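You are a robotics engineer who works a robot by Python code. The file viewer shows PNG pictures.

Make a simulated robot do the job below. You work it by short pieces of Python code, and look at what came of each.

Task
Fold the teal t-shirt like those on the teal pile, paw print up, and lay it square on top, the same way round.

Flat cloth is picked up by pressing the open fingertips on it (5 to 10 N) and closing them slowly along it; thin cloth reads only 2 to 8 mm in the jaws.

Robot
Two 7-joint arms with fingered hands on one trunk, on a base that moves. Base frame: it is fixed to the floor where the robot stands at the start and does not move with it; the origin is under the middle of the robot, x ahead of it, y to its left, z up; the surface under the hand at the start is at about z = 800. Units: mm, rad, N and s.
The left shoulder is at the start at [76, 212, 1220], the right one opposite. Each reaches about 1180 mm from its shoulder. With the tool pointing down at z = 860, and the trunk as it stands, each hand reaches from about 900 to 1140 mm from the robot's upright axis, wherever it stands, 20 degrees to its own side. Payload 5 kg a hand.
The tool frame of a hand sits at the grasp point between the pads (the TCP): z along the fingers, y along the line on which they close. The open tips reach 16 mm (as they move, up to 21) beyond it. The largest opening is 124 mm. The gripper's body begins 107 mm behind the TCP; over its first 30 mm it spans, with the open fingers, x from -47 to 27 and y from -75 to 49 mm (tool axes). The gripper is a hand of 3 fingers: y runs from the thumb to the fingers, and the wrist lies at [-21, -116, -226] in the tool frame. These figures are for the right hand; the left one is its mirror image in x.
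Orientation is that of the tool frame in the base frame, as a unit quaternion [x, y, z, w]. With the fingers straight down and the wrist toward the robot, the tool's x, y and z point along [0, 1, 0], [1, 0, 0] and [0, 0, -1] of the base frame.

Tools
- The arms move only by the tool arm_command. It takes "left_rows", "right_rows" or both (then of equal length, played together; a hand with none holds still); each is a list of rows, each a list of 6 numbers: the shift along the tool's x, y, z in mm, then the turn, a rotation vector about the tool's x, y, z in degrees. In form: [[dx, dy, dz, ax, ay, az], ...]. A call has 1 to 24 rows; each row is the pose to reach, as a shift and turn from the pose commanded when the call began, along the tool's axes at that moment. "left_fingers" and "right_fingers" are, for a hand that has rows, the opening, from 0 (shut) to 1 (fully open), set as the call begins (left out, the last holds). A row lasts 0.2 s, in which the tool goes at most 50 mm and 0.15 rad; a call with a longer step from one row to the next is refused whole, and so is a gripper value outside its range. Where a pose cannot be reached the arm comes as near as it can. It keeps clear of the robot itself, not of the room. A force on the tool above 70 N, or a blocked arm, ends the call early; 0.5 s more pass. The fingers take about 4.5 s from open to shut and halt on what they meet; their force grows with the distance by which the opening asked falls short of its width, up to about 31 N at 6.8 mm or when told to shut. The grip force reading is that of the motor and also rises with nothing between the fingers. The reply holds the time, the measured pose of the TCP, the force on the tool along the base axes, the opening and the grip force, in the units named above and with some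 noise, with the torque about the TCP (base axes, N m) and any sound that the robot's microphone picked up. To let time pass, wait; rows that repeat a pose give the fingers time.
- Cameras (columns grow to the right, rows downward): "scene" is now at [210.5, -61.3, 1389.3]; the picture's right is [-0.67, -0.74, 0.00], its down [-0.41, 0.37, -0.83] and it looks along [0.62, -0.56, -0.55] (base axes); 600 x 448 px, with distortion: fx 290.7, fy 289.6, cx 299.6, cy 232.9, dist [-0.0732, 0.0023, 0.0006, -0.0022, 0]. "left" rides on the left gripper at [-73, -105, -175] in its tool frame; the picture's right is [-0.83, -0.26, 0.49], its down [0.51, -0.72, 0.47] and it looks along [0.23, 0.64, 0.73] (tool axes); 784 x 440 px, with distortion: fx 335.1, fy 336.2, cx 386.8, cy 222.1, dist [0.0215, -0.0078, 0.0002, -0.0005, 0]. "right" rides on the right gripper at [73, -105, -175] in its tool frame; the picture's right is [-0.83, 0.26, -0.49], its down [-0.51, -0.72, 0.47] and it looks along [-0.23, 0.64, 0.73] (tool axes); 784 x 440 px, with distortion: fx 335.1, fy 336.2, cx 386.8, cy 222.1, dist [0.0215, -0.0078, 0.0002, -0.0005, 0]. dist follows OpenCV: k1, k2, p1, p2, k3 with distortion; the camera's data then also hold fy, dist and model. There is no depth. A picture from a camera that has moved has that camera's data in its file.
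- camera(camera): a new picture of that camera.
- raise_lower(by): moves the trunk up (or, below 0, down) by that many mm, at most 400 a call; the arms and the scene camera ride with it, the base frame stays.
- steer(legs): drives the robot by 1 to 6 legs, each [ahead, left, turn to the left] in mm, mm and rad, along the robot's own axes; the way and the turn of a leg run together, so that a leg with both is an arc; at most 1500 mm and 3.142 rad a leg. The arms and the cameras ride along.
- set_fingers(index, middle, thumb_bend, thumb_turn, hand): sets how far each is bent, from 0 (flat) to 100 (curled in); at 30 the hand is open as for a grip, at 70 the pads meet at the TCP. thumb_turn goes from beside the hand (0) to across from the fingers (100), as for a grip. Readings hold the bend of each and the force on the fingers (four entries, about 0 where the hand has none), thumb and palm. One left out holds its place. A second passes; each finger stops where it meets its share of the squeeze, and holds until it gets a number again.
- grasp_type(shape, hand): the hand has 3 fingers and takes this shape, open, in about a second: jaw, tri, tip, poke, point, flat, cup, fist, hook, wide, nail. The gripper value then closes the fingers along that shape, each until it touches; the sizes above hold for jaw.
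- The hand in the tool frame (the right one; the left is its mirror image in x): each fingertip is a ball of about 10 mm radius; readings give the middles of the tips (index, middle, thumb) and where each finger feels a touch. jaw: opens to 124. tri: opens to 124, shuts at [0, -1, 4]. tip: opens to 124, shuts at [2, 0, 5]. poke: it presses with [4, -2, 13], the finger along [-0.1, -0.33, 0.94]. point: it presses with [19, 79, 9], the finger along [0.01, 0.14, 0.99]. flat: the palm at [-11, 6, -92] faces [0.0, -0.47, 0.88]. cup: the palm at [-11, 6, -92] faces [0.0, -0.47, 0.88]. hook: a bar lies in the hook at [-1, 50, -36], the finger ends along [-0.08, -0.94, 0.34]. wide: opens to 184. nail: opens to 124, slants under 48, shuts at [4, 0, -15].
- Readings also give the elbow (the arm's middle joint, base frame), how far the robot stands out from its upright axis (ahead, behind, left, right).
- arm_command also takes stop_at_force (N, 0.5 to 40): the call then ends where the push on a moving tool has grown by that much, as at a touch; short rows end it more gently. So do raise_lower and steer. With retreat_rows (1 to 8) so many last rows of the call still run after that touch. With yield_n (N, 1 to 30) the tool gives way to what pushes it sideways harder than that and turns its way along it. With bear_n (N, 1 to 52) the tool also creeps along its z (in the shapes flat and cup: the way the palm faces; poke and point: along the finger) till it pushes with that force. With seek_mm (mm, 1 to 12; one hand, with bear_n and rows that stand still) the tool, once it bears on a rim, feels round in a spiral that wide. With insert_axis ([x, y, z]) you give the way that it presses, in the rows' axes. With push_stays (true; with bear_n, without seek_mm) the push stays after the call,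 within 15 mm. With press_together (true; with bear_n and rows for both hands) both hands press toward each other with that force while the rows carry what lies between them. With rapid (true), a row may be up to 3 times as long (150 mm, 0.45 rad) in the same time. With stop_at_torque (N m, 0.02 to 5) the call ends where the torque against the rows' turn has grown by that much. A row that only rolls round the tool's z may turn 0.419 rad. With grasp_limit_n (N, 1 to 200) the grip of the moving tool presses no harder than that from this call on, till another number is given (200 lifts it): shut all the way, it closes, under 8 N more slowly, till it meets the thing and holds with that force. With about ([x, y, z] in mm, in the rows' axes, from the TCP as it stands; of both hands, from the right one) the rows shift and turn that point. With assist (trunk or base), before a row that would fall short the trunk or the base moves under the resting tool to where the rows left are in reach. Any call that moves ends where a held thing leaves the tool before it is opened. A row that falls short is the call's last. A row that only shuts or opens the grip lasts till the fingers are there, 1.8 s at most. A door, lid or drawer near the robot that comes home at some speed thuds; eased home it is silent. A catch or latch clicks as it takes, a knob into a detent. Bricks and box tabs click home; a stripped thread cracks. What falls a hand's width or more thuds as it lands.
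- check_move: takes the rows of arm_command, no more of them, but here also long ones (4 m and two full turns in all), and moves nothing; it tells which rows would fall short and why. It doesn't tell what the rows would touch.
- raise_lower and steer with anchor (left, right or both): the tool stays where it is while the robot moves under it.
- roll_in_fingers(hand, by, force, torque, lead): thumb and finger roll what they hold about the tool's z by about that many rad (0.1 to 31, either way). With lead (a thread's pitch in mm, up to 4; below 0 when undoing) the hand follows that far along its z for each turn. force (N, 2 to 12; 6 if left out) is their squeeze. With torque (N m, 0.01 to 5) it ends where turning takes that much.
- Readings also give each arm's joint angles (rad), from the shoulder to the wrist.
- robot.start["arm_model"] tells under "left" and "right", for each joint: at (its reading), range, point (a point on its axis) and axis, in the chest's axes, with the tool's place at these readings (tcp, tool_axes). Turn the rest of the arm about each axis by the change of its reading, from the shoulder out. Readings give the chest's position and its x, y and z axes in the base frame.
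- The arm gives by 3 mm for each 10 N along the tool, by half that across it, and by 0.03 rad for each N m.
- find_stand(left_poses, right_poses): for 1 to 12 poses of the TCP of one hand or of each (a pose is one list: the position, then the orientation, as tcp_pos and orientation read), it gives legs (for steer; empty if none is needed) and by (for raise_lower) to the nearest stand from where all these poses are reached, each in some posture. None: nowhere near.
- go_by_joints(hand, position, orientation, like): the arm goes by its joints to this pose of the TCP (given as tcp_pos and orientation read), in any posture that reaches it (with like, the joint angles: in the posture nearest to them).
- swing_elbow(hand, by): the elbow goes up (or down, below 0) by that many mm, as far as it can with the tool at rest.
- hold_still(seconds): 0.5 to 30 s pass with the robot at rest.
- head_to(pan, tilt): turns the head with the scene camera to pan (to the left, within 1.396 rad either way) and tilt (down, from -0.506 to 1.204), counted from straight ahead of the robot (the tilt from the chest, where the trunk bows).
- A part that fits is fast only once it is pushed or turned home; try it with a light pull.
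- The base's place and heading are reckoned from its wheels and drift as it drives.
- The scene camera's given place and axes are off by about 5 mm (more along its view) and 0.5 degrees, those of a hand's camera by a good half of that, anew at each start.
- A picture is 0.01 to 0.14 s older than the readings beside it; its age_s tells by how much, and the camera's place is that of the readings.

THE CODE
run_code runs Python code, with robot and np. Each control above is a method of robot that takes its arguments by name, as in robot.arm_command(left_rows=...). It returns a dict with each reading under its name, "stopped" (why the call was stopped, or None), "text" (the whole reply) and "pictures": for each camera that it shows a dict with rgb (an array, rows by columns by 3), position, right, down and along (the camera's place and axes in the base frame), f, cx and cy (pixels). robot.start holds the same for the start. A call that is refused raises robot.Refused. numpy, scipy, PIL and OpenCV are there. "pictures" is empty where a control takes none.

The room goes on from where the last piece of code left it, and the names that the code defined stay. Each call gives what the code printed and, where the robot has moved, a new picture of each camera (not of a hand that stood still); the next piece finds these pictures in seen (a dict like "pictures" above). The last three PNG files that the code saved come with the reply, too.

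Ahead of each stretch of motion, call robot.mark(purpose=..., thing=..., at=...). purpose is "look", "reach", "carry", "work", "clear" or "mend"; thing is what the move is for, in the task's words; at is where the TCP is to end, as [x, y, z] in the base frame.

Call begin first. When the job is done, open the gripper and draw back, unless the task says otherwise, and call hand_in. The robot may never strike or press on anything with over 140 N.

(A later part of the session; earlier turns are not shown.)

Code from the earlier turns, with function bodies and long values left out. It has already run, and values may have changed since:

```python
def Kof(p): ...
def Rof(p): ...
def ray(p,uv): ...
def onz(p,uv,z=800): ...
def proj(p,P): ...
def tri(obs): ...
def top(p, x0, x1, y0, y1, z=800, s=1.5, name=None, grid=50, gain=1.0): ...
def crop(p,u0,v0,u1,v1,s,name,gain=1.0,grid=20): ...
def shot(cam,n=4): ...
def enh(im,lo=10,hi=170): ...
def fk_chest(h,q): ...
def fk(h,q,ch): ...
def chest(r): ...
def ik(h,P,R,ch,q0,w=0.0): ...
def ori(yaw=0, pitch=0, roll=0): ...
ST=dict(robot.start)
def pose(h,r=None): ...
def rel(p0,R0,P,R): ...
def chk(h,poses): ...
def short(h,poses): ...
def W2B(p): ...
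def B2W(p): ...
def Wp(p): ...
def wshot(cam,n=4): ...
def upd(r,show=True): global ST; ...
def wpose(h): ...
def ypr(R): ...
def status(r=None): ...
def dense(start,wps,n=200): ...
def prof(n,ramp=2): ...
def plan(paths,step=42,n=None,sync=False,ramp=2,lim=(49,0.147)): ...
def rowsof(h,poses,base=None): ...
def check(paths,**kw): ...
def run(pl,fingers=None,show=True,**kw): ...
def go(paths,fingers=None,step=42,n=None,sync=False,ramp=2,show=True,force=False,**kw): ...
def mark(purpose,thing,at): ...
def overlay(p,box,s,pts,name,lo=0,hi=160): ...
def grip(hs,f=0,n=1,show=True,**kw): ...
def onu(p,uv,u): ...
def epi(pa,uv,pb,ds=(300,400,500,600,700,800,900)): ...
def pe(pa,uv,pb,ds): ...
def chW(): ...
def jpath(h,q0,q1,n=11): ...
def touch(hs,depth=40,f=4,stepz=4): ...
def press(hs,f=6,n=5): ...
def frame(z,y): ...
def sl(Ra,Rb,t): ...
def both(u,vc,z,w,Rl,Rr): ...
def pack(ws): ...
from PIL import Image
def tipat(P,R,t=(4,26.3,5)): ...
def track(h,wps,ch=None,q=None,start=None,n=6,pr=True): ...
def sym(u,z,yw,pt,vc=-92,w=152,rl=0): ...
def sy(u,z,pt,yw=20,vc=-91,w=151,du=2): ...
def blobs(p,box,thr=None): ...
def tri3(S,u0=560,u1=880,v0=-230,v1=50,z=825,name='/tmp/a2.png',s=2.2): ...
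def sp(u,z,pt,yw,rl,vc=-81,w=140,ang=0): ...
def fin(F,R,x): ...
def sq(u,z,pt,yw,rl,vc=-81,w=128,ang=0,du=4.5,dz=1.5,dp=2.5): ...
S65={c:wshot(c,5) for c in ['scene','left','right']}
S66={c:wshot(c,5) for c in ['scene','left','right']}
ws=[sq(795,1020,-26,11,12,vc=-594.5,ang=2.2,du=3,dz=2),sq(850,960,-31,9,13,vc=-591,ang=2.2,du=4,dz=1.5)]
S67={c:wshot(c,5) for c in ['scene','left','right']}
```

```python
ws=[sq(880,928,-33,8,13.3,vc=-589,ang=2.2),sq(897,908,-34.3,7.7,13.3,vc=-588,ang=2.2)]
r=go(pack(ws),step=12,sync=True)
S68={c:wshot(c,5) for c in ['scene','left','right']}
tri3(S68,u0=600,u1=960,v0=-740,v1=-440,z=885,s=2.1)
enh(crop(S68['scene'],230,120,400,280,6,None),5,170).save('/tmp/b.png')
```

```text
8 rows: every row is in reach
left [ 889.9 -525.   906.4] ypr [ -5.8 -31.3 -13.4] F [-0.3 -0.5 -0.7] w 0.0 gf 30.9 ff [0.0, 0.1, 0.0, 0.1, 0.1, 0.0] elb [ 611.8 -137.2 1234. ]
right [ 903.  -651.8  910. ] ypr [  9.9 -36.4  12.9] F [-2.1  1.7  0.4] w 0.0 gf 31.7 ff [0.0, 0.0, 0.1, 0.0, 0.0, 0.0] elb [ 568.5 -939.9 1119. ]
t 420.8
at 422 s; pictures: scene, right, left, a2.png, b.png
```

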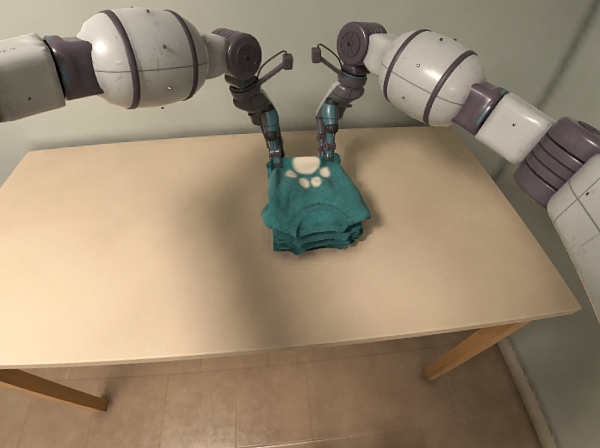

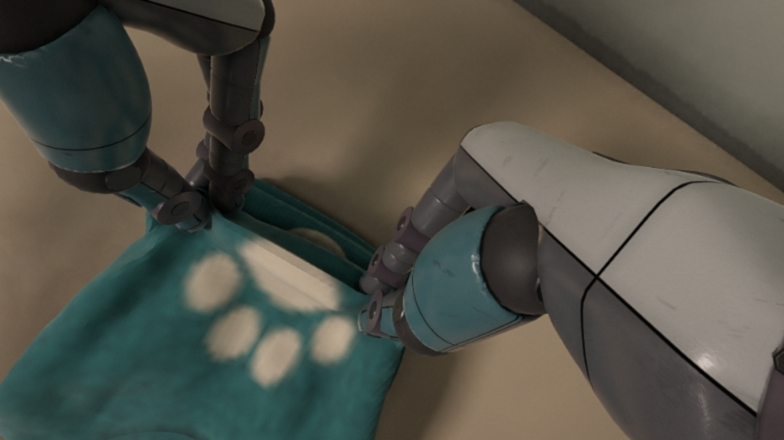

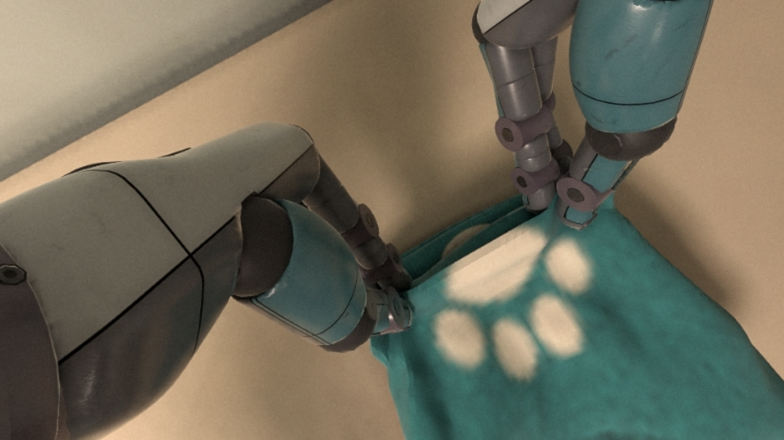

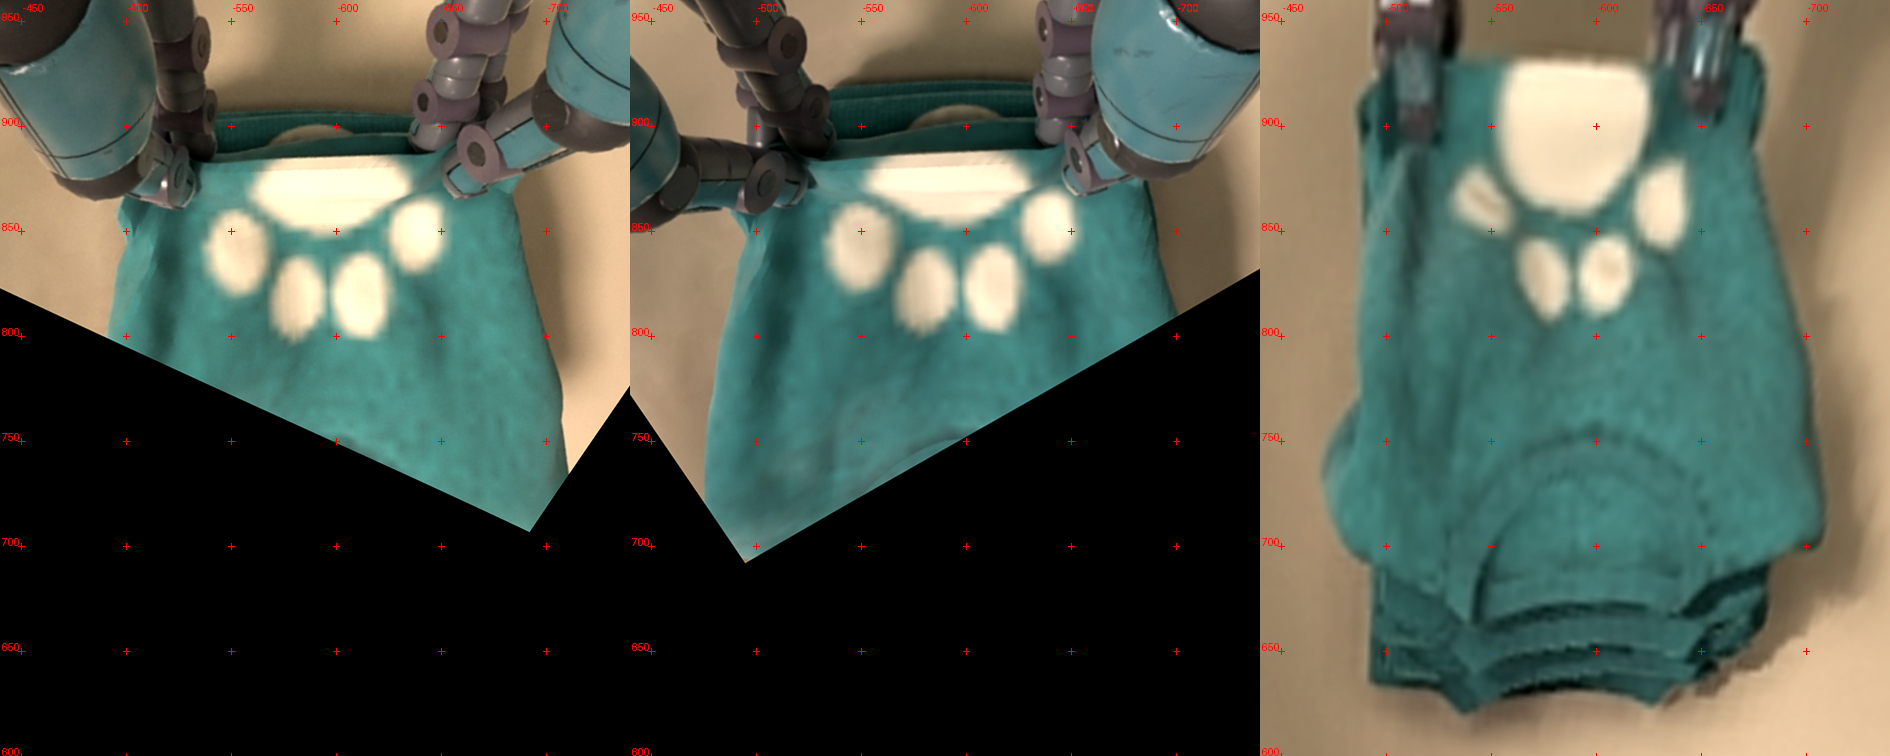

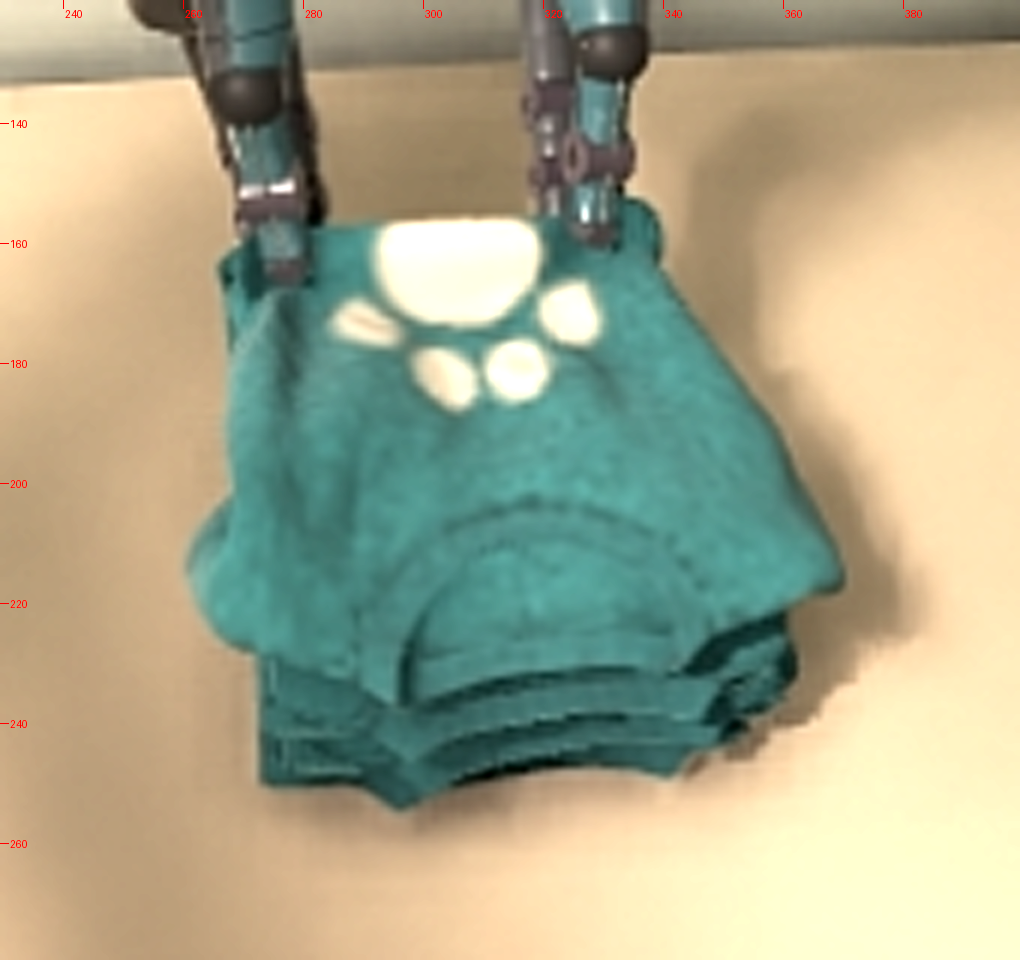

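```python
mark('clear','teal t-shirt',[940,-586,975])
wl,wr=wpose('left'),wpose('right')
pl={h:[(w[0]+np.array([3,0,-1.5])*min(1,(i+1)/5),w[1]) for i in range(5)] for h,w in (('left',wl),('right',wr))}
r=run(pl,fingers={'left':0.26,'right':0.26})
S69={c:wshot(c,3) for c in ['scene','left','right']}
wl,wr=wpose('left'),wpose('right')
r=go({'left':[(wl[0]+[22,2,14],wl[1]),(wl[0]+[38,14,62],ori(-10,-22,-9))],'right':[(wr[0]+[22,-2,14],wr[1]),(wr[0]+[30,-14,60],ori(14,-22,9))]},step=14,sync=True)
S70={c:wshot(c,5) for c in ['scene','left','right']}
tri3(S70,u0=600,u1=960,v0=-740,v1=-440,z=890,s=2.1)
enh(crop(S70['scene'],230,120,400,280,6,None),5,170).save('/tmp/b.png')
```

```text
left [ 892.4 -524.8  905.8] ypr [ -5.9 -31.7 -13.4] F [-0.3  0.4 -0.8] w 33.2 gf 0.1 ff [0.1, 0.0, 0.0, 0.0, 0.0, 0.1] elb [ 612.1 -139.3 1232.2]
right [ 906.4 -652.2  907.8] ypr [  9.9 -37.   13. ] F [-1.1  1.9  0.5] w 34.4 gf 0.0 ff [0.1, 0.1, 0.0, 0.1, 0.0, 0.0] elb [ 571.  -935.4 1118.9]
t 424.0
11 rows: every row is in reach
left [ 930.9 -509.9  967.7] ypr [ -9.9 -21.8  -9.1] F [-0.3  0.5 -0.6] w 33.2 gf 0.1 ff [0.0, 0.0, 0.0, 0.0, 0.0, 0.0] elb [ 608.3 -134.7 1268.9]
right [ 936.  -665.8  968.4] ypr [ 13.8 -21.6   9. ] F [-0.4  1.4 -0.3] w 34.4 gf 0.0 ff [0.0, 0.1, 0.0, 0.1, 0.0, 0.0] elb [ 557.3 -967.5 1145.2]
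t 426.7
at 427 s; pictures: scene, right, left, a2.png, b.png
```

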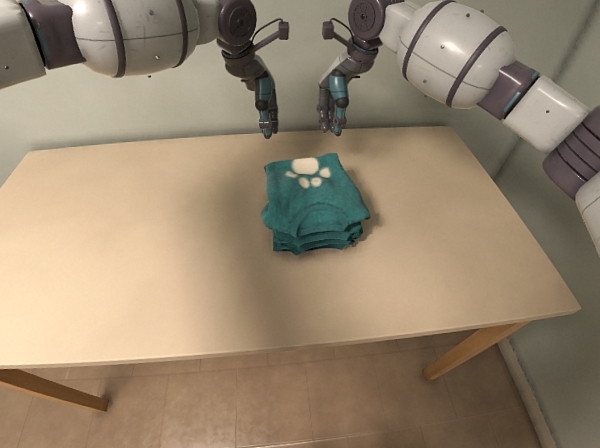

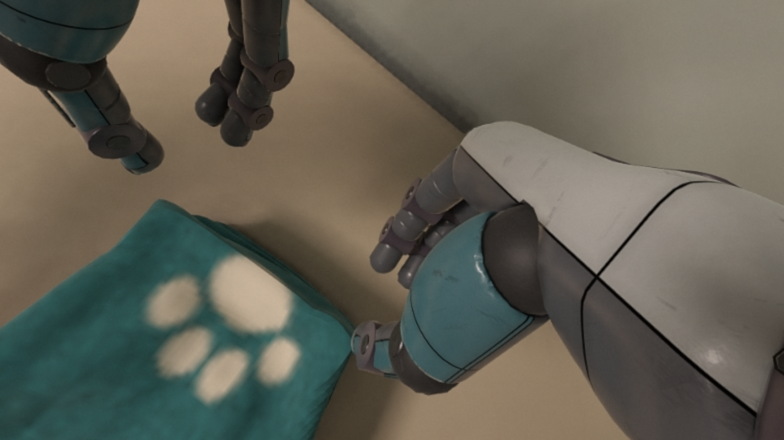

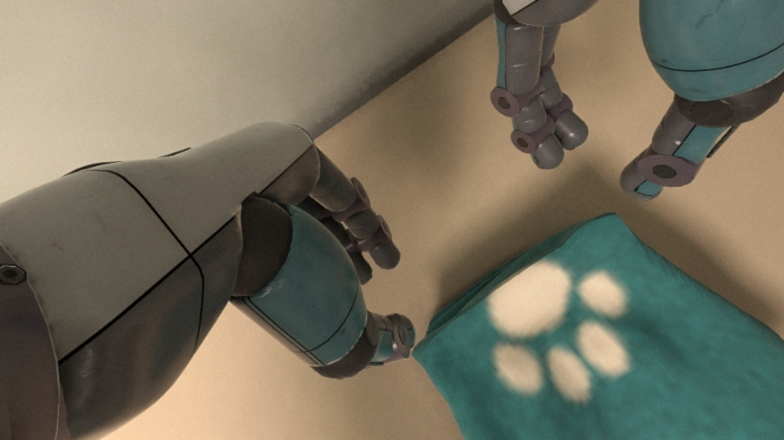

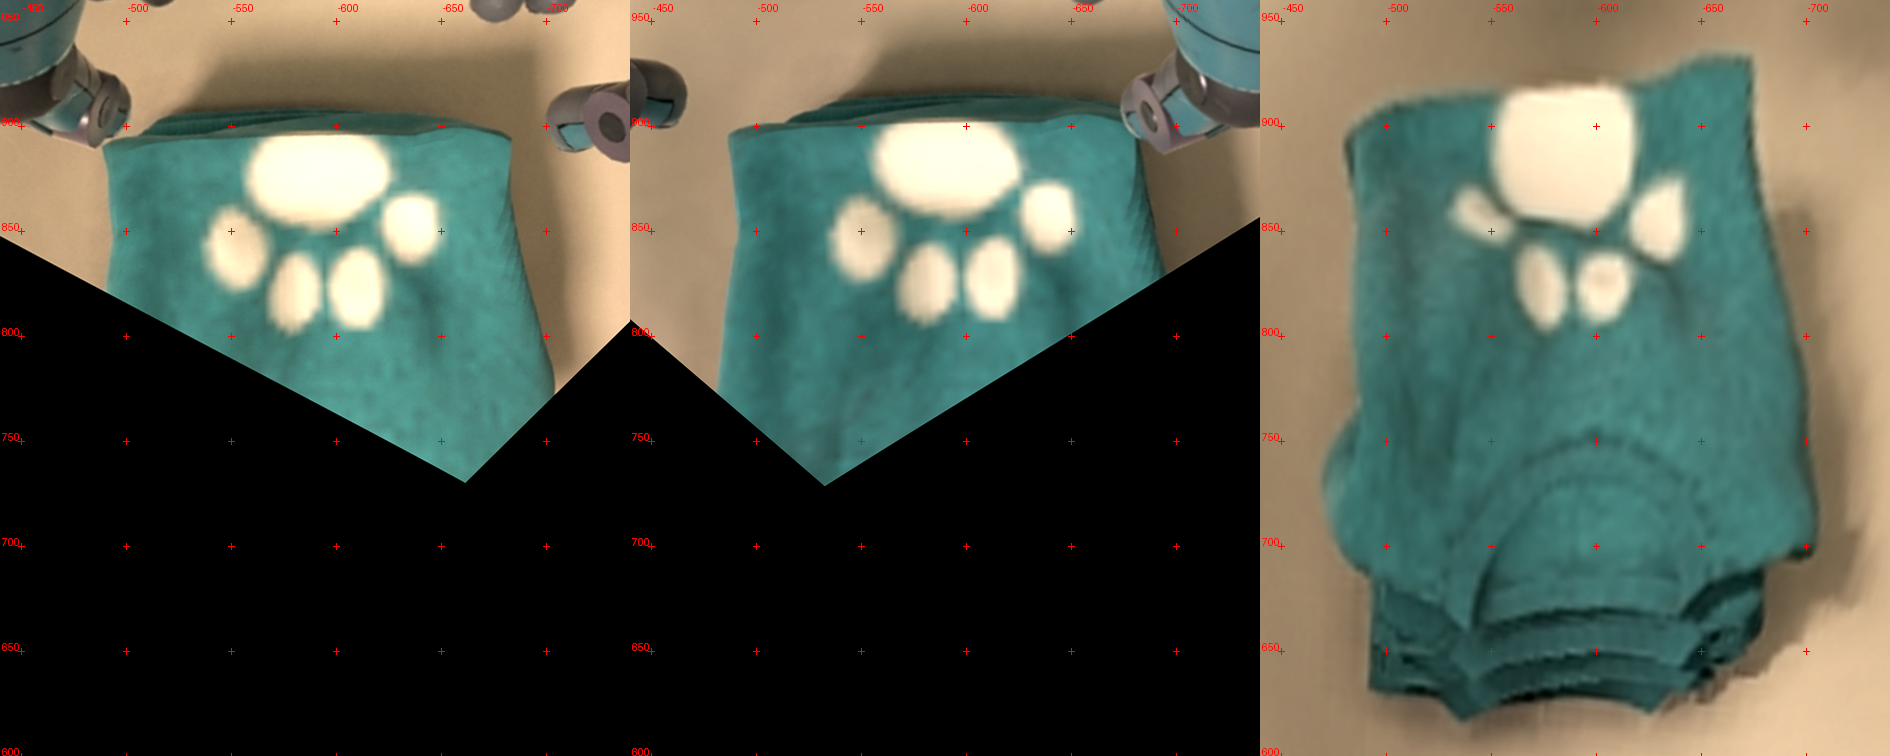

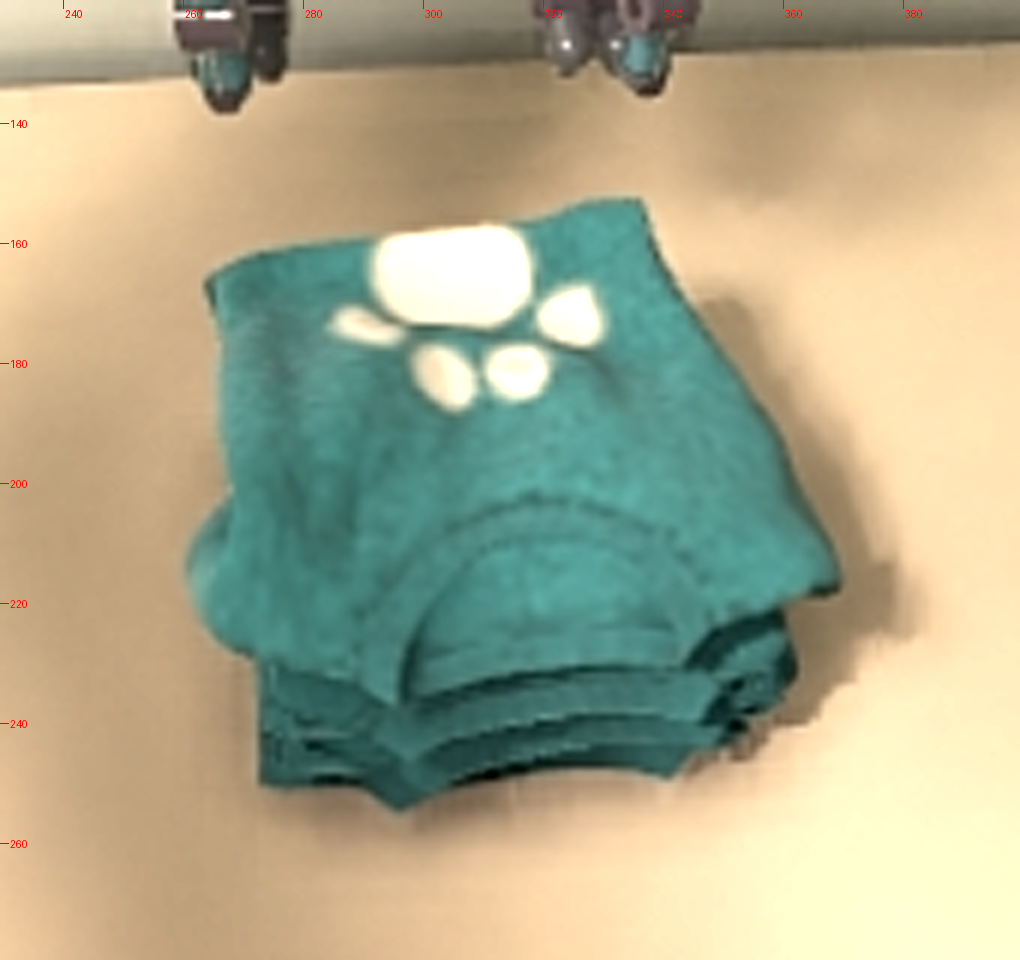

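```python
mark('reach','sides of the teal t-shirt on the pile',[745,-590,925])
Lp=[(np.array([850,-440,965.]),ori(-40,-5,-3)),(np.array([750,-395,925.]),ori(-72,15,0))]
Rp=[(np.array([855,-745,965.]),ori(43,-5,3)),(np.array([750,-795,925.]),ori(75,15,0))]
r=go({'left':Lp,'right':Rp},step=36,sync=True)
S71={c:wshot(c,6) for c in ['scene','left','right']}
for c in ('left','right'):
    im=enh(Image.fromarray(S71[c]['rgb']),5,170); im.resize((1568,880),Image.LANCZOS).save(f'/tmp/v_{c}.png')
```

```text
14 rows: every row is in reach
left [ 749.6 -395.3  925.2] ypr [-72.   14.9   0.1] F [ 0.3  0.6 -0.8] w 33.2 gf 0.0 ff [0.0, 0.1, 0.0, 0.0, 0.1, 0.1] elb [ 428.9  103.  1179.1]
right [ 750.6 -795.4  925.4] ypr [74.8 15.2  0.1] F [ 0.5  0.8 -0.1] w 34.4 gf 0.1 ff [0.0, 0.1, 0.1, 0.0, 0.0, 0.0] elb [  324.  -1149.5  1104.8]
t 429.9
at 430 s; pictures: scene, right, left, v_left.png, v_right.png
```

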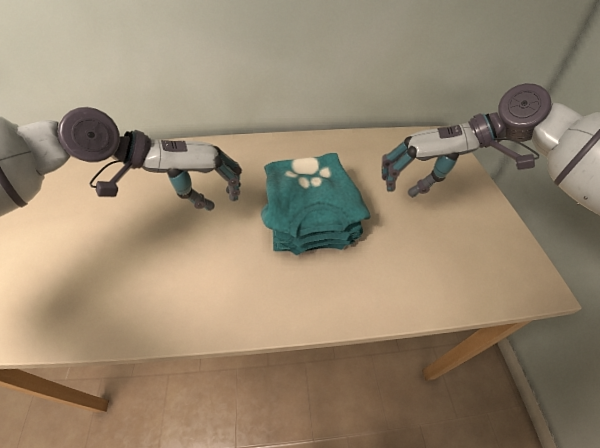

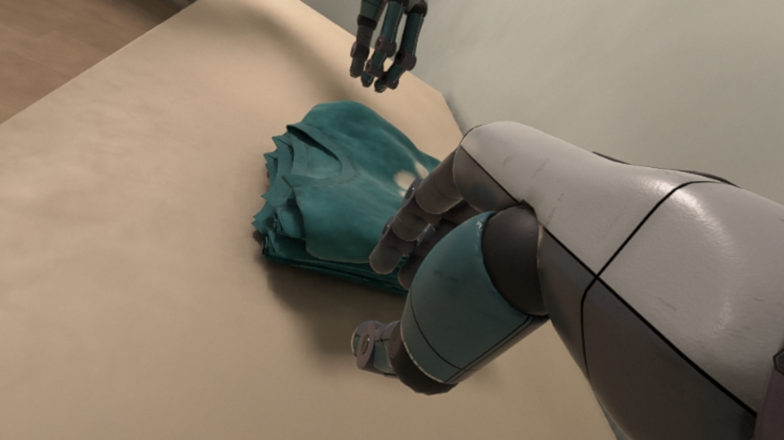

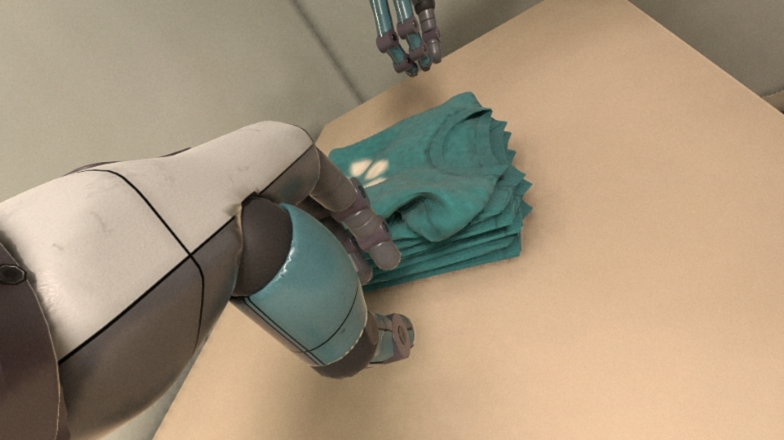

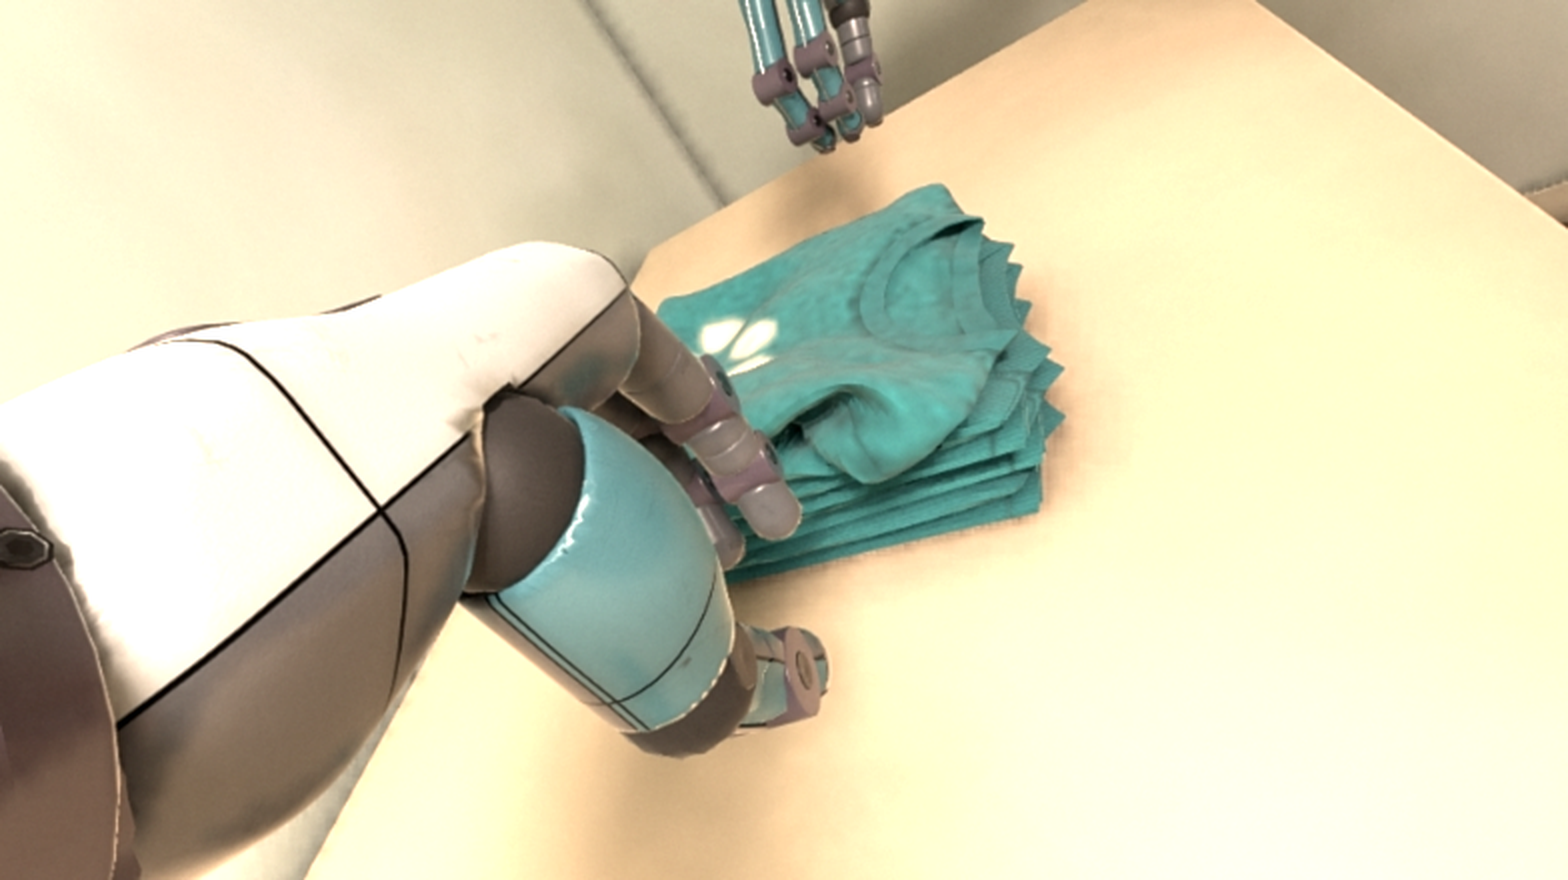

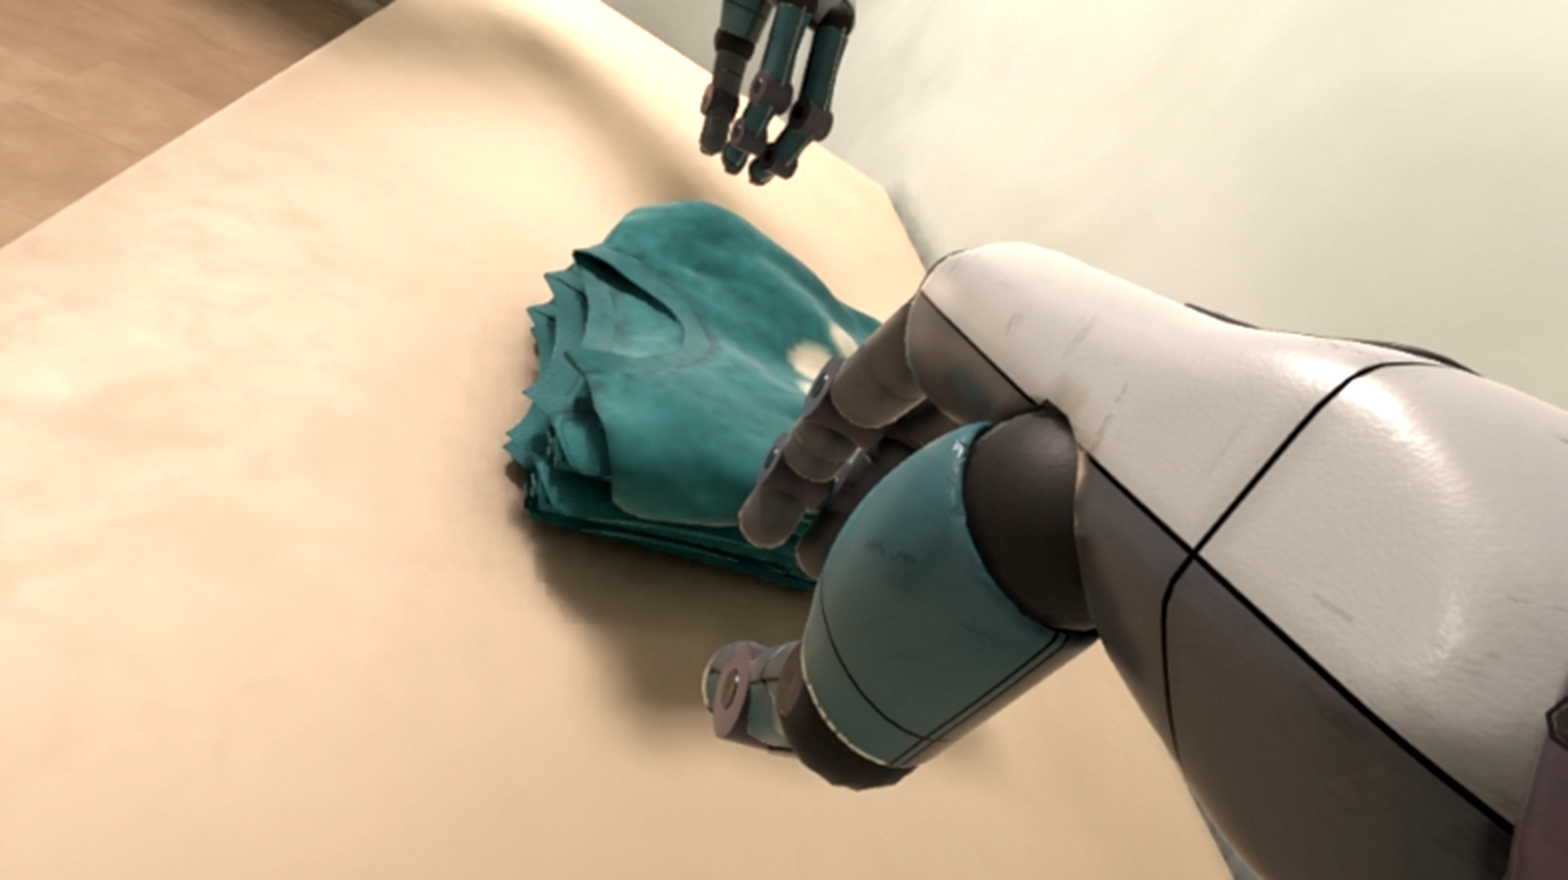

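```python
l,rr,sc=S71['left'],S71['right'],S71['scene']
enh(crop(l,320,80,540,300,6,None,grid=10),10,150).save('/tmp/a.png')
enh(crop(rr,240,80,460,300,6,None,grid=10),5,120).save('/tmp/b.png')
enh(crop(wshot('scene',10),250,140,380,265,9,None,grid=10),10,130).save('/tmp/c.png')
```

```text
at 430 s; pictures: a.png, b.png, c.png
```

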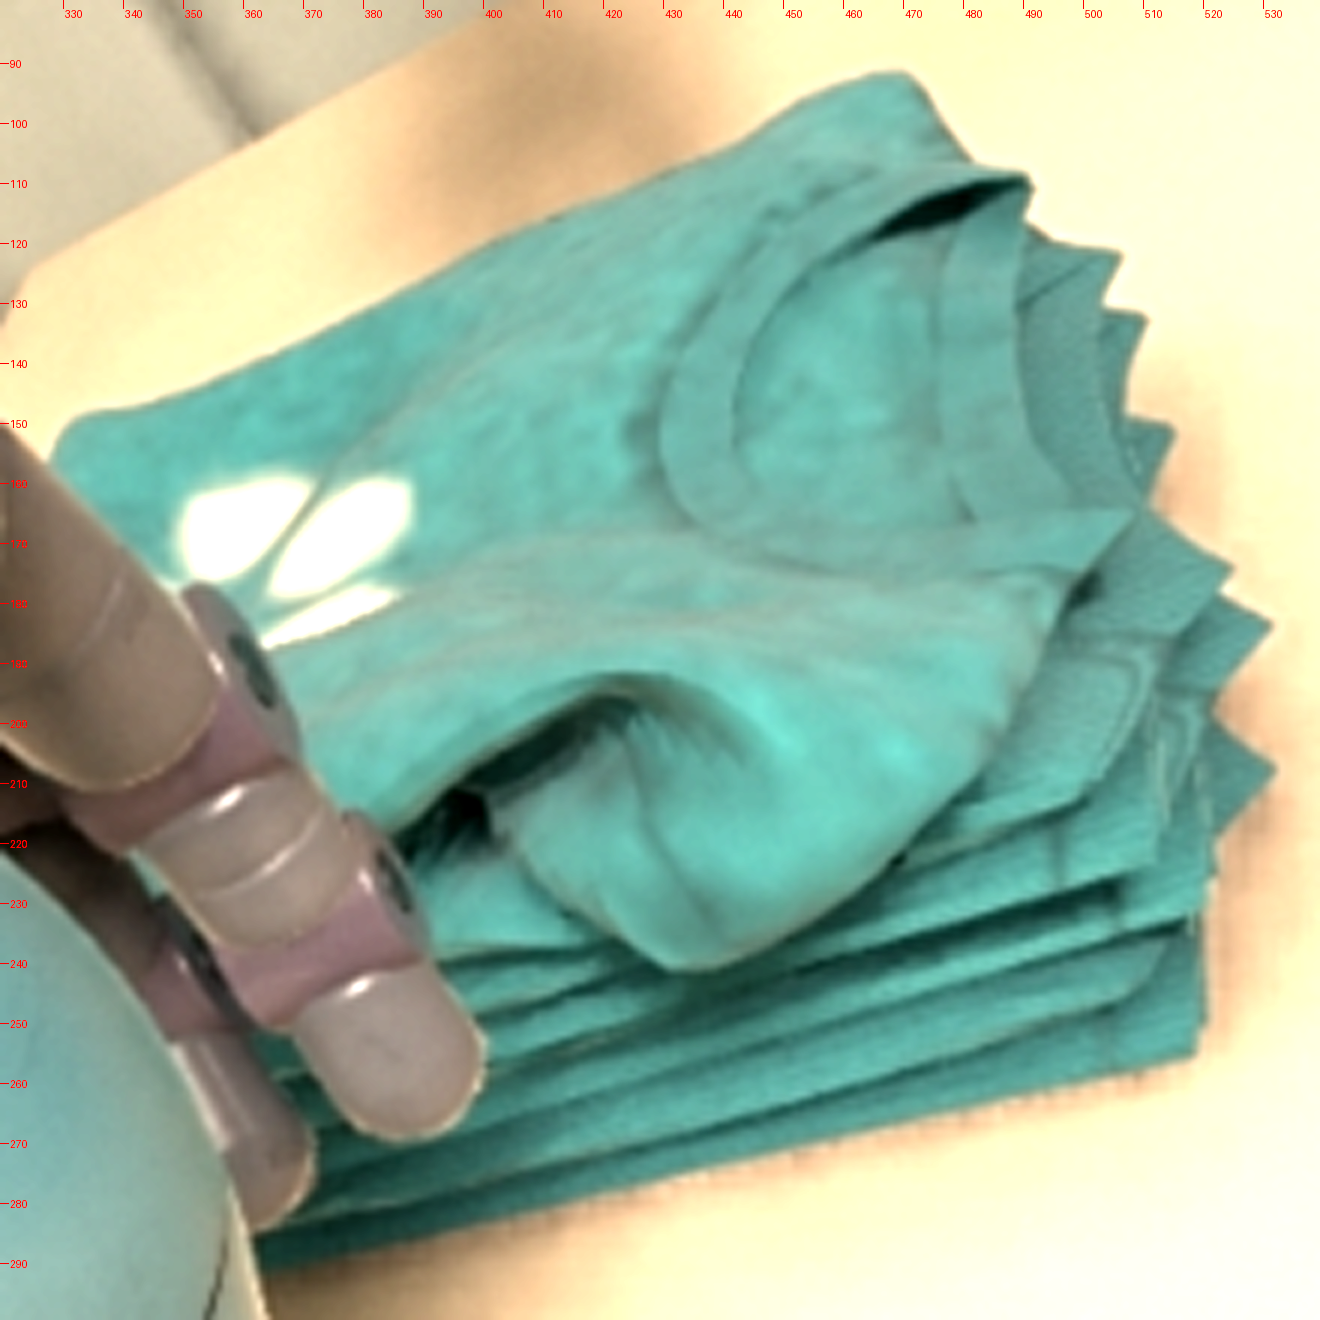

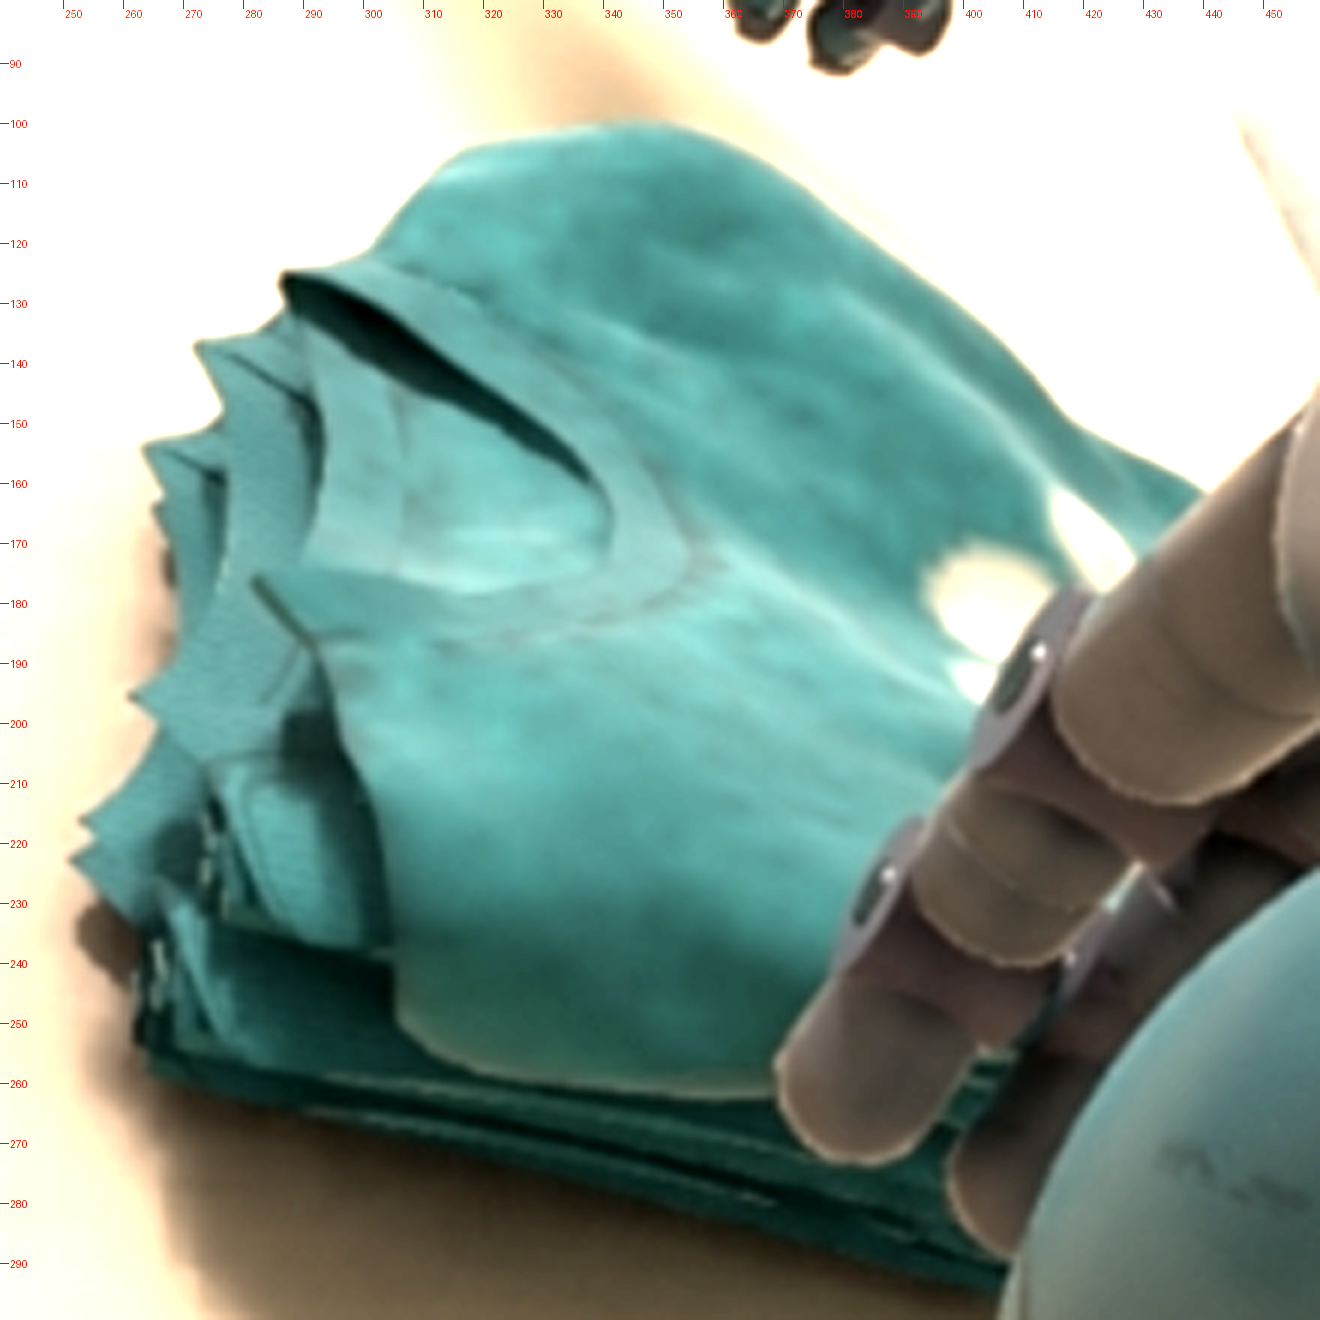

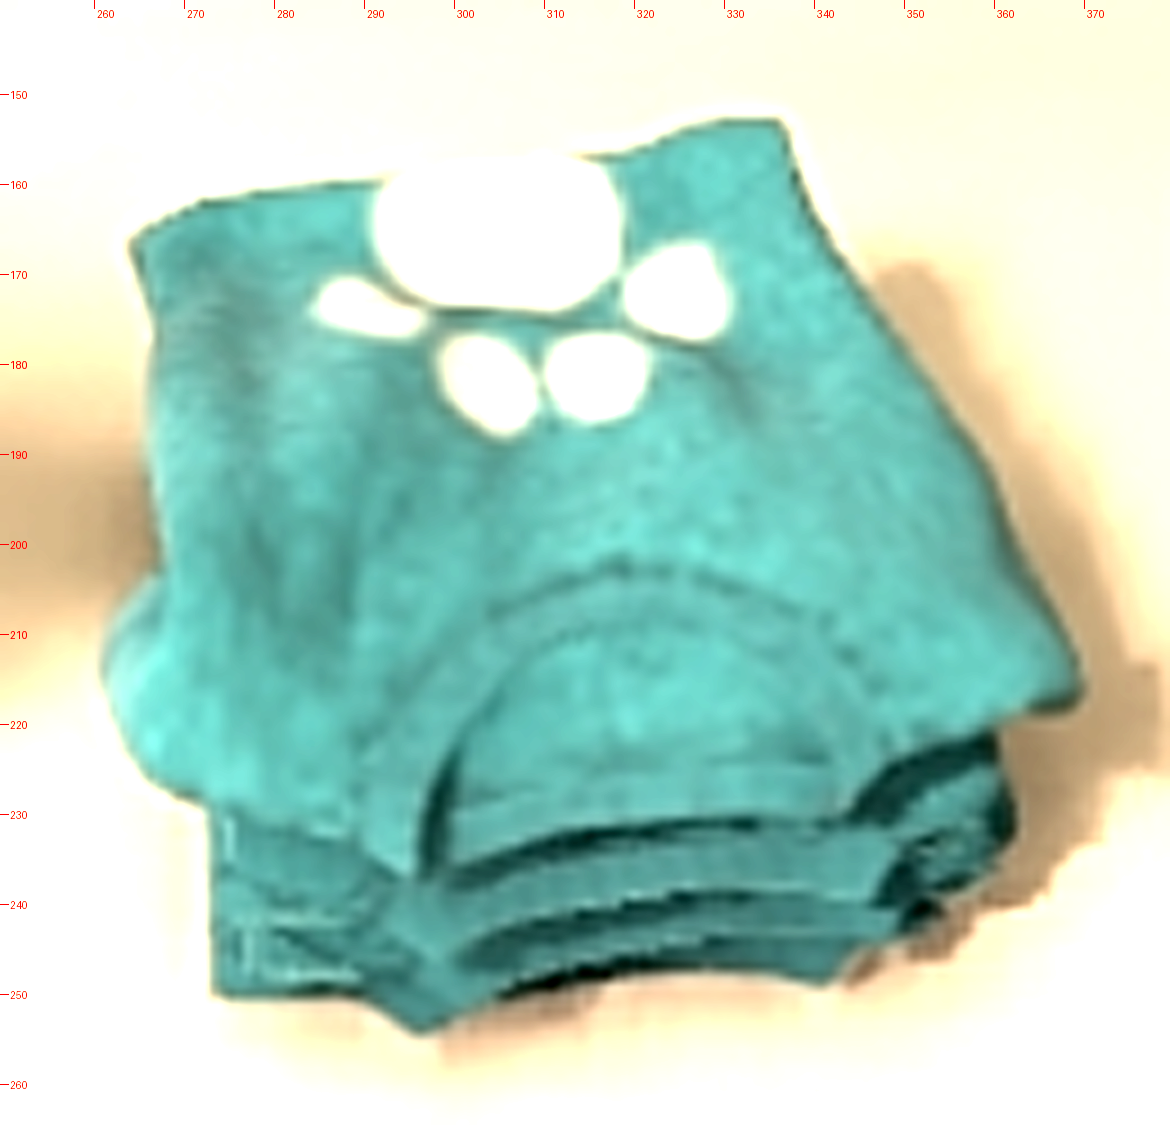

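```python
for k,v in {
'my collar L':[(l,(508,164.5)),(rr,(286,126)),(sc,(296,237))],
'my collar R':[(l,(491,110)),(rr,(281.5,176)),(sc,(343.5,230))],
'pile collar L':[(l,(525,174)),(rr,(272,137)),(sc,(298,246))],
'pile collar R':[(l,(506,121.5)),(rr,(261,195.5)),(sc,(347,240))],
'my shoulder R':[(l,(470,91.5)),(rr,(306,249)),(sc,(369,217.5))],
'bulge tip':[(l,(435,238)),(sc,(261,214))],
'bulge far':[(l,(403,216)),(sc,(267,203))],
'ridge':[(l,(428,186)),(rr,(347,100))],
'ring apex':[(l,(429,152)),(rr,(354,172)),(sc,(319,202))],
'pile hem L top':[(l,(511,223)),(sc,(273,241))],
'pile hem L bottom':[(l,(519,255)),(sc,(273.5,250))],
'pile shoulder R':[(rr,(288,236)),(sc,(359,229))],
'pile hem R bottom':[(rr,(264,256)),(sc,(358,238))],
'toe3':[(l,(377,168)),(sc,(315.5,181.5))],
'toe4':[(l,(359,167)),(sc,(324.5,172))],
'toe2':[(rr,(404,180)),(sc,(303.5,182))],
'far R':[(l,(331,150)),(sc,(335,153))],
}.items():
    P,e=tri(v); print(k,P,np.round(e,1))
print(l['position'],rr['position'])
```

```text
my collar L [ 674.6 -545.8  867.9] [4.6 4.1 4.3]
my collar R [ 680.1 -648.5  873.1] [4.3 3.7 3.7]
pile collar L [ 665.3 -549.   848. ] [4.7 4.1 4.2]
pile collar R [ 671.  -656.7  847.8] [3.5 2.9 3. ]
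my shoulder R [ 709.  -719.9  870.8] [11.3  9.4 10.7]
bulge tip [ 736.7 -470.4  883.2] [0.1 0.1]
bulge far [ 754.9 -485.9  902.2] [3.3 3.3]
ridge [ 731.1 -504.8  911.5] [0.9 0.9]
ring apex [ 753.8 -605.1  884.2] [4.7 3.1 5. ]
pile hem L top [ 681.7 -492.   853. ] [0.5 0.5]
pile hem L bottom [ 688.3 -490.6  810.9] [0.2 0.2]
pile shoulder R [ 706.4 -690.7  839.2] [0.5 0.5]
pile hem R bottom [ 698.7 -693.2  808.9] [4.3 4.3]
toe3 [ 812.9 -601.3  897.2] [1.1 1.1]
toe4 [ 848.1 -628.6  895.1] [0.8 0.8]
toe2 [ 829.  -574.8  884.1] [0.9 0.9]
far R [ 884.9 -659.1  921.8] [1.4 1.4]
[ 634.3 -279.1 1066.1] [ 641.5 -919.  1067.1]
at 430 s; pictures: none, as the robot has not moved
```

```python
mark('reach','shoulders of the teal t-shirt (to tuck in)',[708,-590,810])
for h in ('left','right'):
    r=upd(robot.grasp_type(shape='flat',hand=h),False)
status(r)
print(ST['left_fingertips'],ST['right_fingertips'])
for h in ('left','right'):
    p,R=wpose(h); print(h,[(p+R@np.array(t)).round() for t in ST[h+'_fingertips']])
for uv in [(369,217.5),(369,214),(362,200),(358,190),(350,178),(342,166)]: print(uv,[onz(sc,uv,z)[:2].round() for z in (865,880)])
for uv in [(306,249),(320,258),(345,262),(368,262)]: print('R',uv,[onz(rr,uv,z)[:2].round() for z in (850,860,870)])
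for uv in [(435,241),(420,237),(450,235),(470,220),(400,237),(395,247)]: print('L',uv,[onz(l,uv,z)[:2].round() for z in (860,870,880)])
```

```text
left [ 749.7 -395.4  925.1] ypr [-72.1  14.8  -0. ] F [ 0.6  0.5 -0.8] w 119.0 gf 0.1 ff [0.1, 0.0, 0.0, 0.1, 0.0, 0.0] elb [ 429.9  103.1 1179. ]
right [ 750.6 -795.2  925.5] ypr [74.7 15.2  0.2] F [0.5 0.9 0. ] w 119.0 gf 0.1 ff [0.0, 0.0, 0.0, 0.0, 0.1, 0.0] elb [  324.  -1149.5  1104.8]
t 431.7
[[-16.0, 117.4, -30.4], [15.0, 130.7, -24.3], [-52.8, 68.8, -57.4]] [[16.1, 112.0, -23.0], [-15.4, 126.1, -19.7], [58.3, 64.8, -56.6]]
left [array([ 767., -501.,  984.]), array([ 801., -505.,  982.]), array([ 715., -461.,  998.])]
right [array([ 762., -693.,  977.]), array([ 796., -687.,  978.]), array([ 707., -734.,  997.])]
(369, 217.5) [array([ 718., -712.]), array([ 705., -706.])]
(369, 214) [array([ 728., -715.]), array([ 715., -709.])]
(362, 200) [array([ 774., -710.]), array([ 760., -704.])]
(358, 190) [array([ 809., -708.]), array([ 794., -702.])]
(350, 178) [array([ 855., -698.]), array([ 838., -692.])]
(342, 166) [array([ 905., -687.]), array([ 887., -682.])]
R (306, 249) [array([ 721., -710.]), array([ 717., -720.]), array([ 713., -730.])]
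R (320, 258) [array([ 735., -716.]), array([ 730., -725.]), array([ 726., -734.])]
R (345, 262) [array([ 760., -711.]), array([ 755., -720.]), array([ 749., -730.])]
R (368, 262) [array([ 786., -701.]), array([ 780., -711.]), array([ 773., -721.])]
L (435, 241) [array([ 750., -491.]), array([ 744., -481.]), array([ 739., -470.])]
L (420, 237) [array([ 767., -503.]), array([ 760., -492.]), array([ 754., -481.])]
L (450, 235) [array([ 734., -493.]), array([ 730., -482.]), array([ 725., -472.])]
L (470, 220) [array([ 715., -503.]), array([ 711., -493.]), array([ 707., -482.])]
L (400, 237) [array([ 791., -512.]), array([ 783., -501.]), array([ 776., -489.])]
L (395, 247) [array([ 796., -500.]), array([ 788., -489.]), array([ 780., -479.])]
at 432 s; pictures: scene, right, left
```

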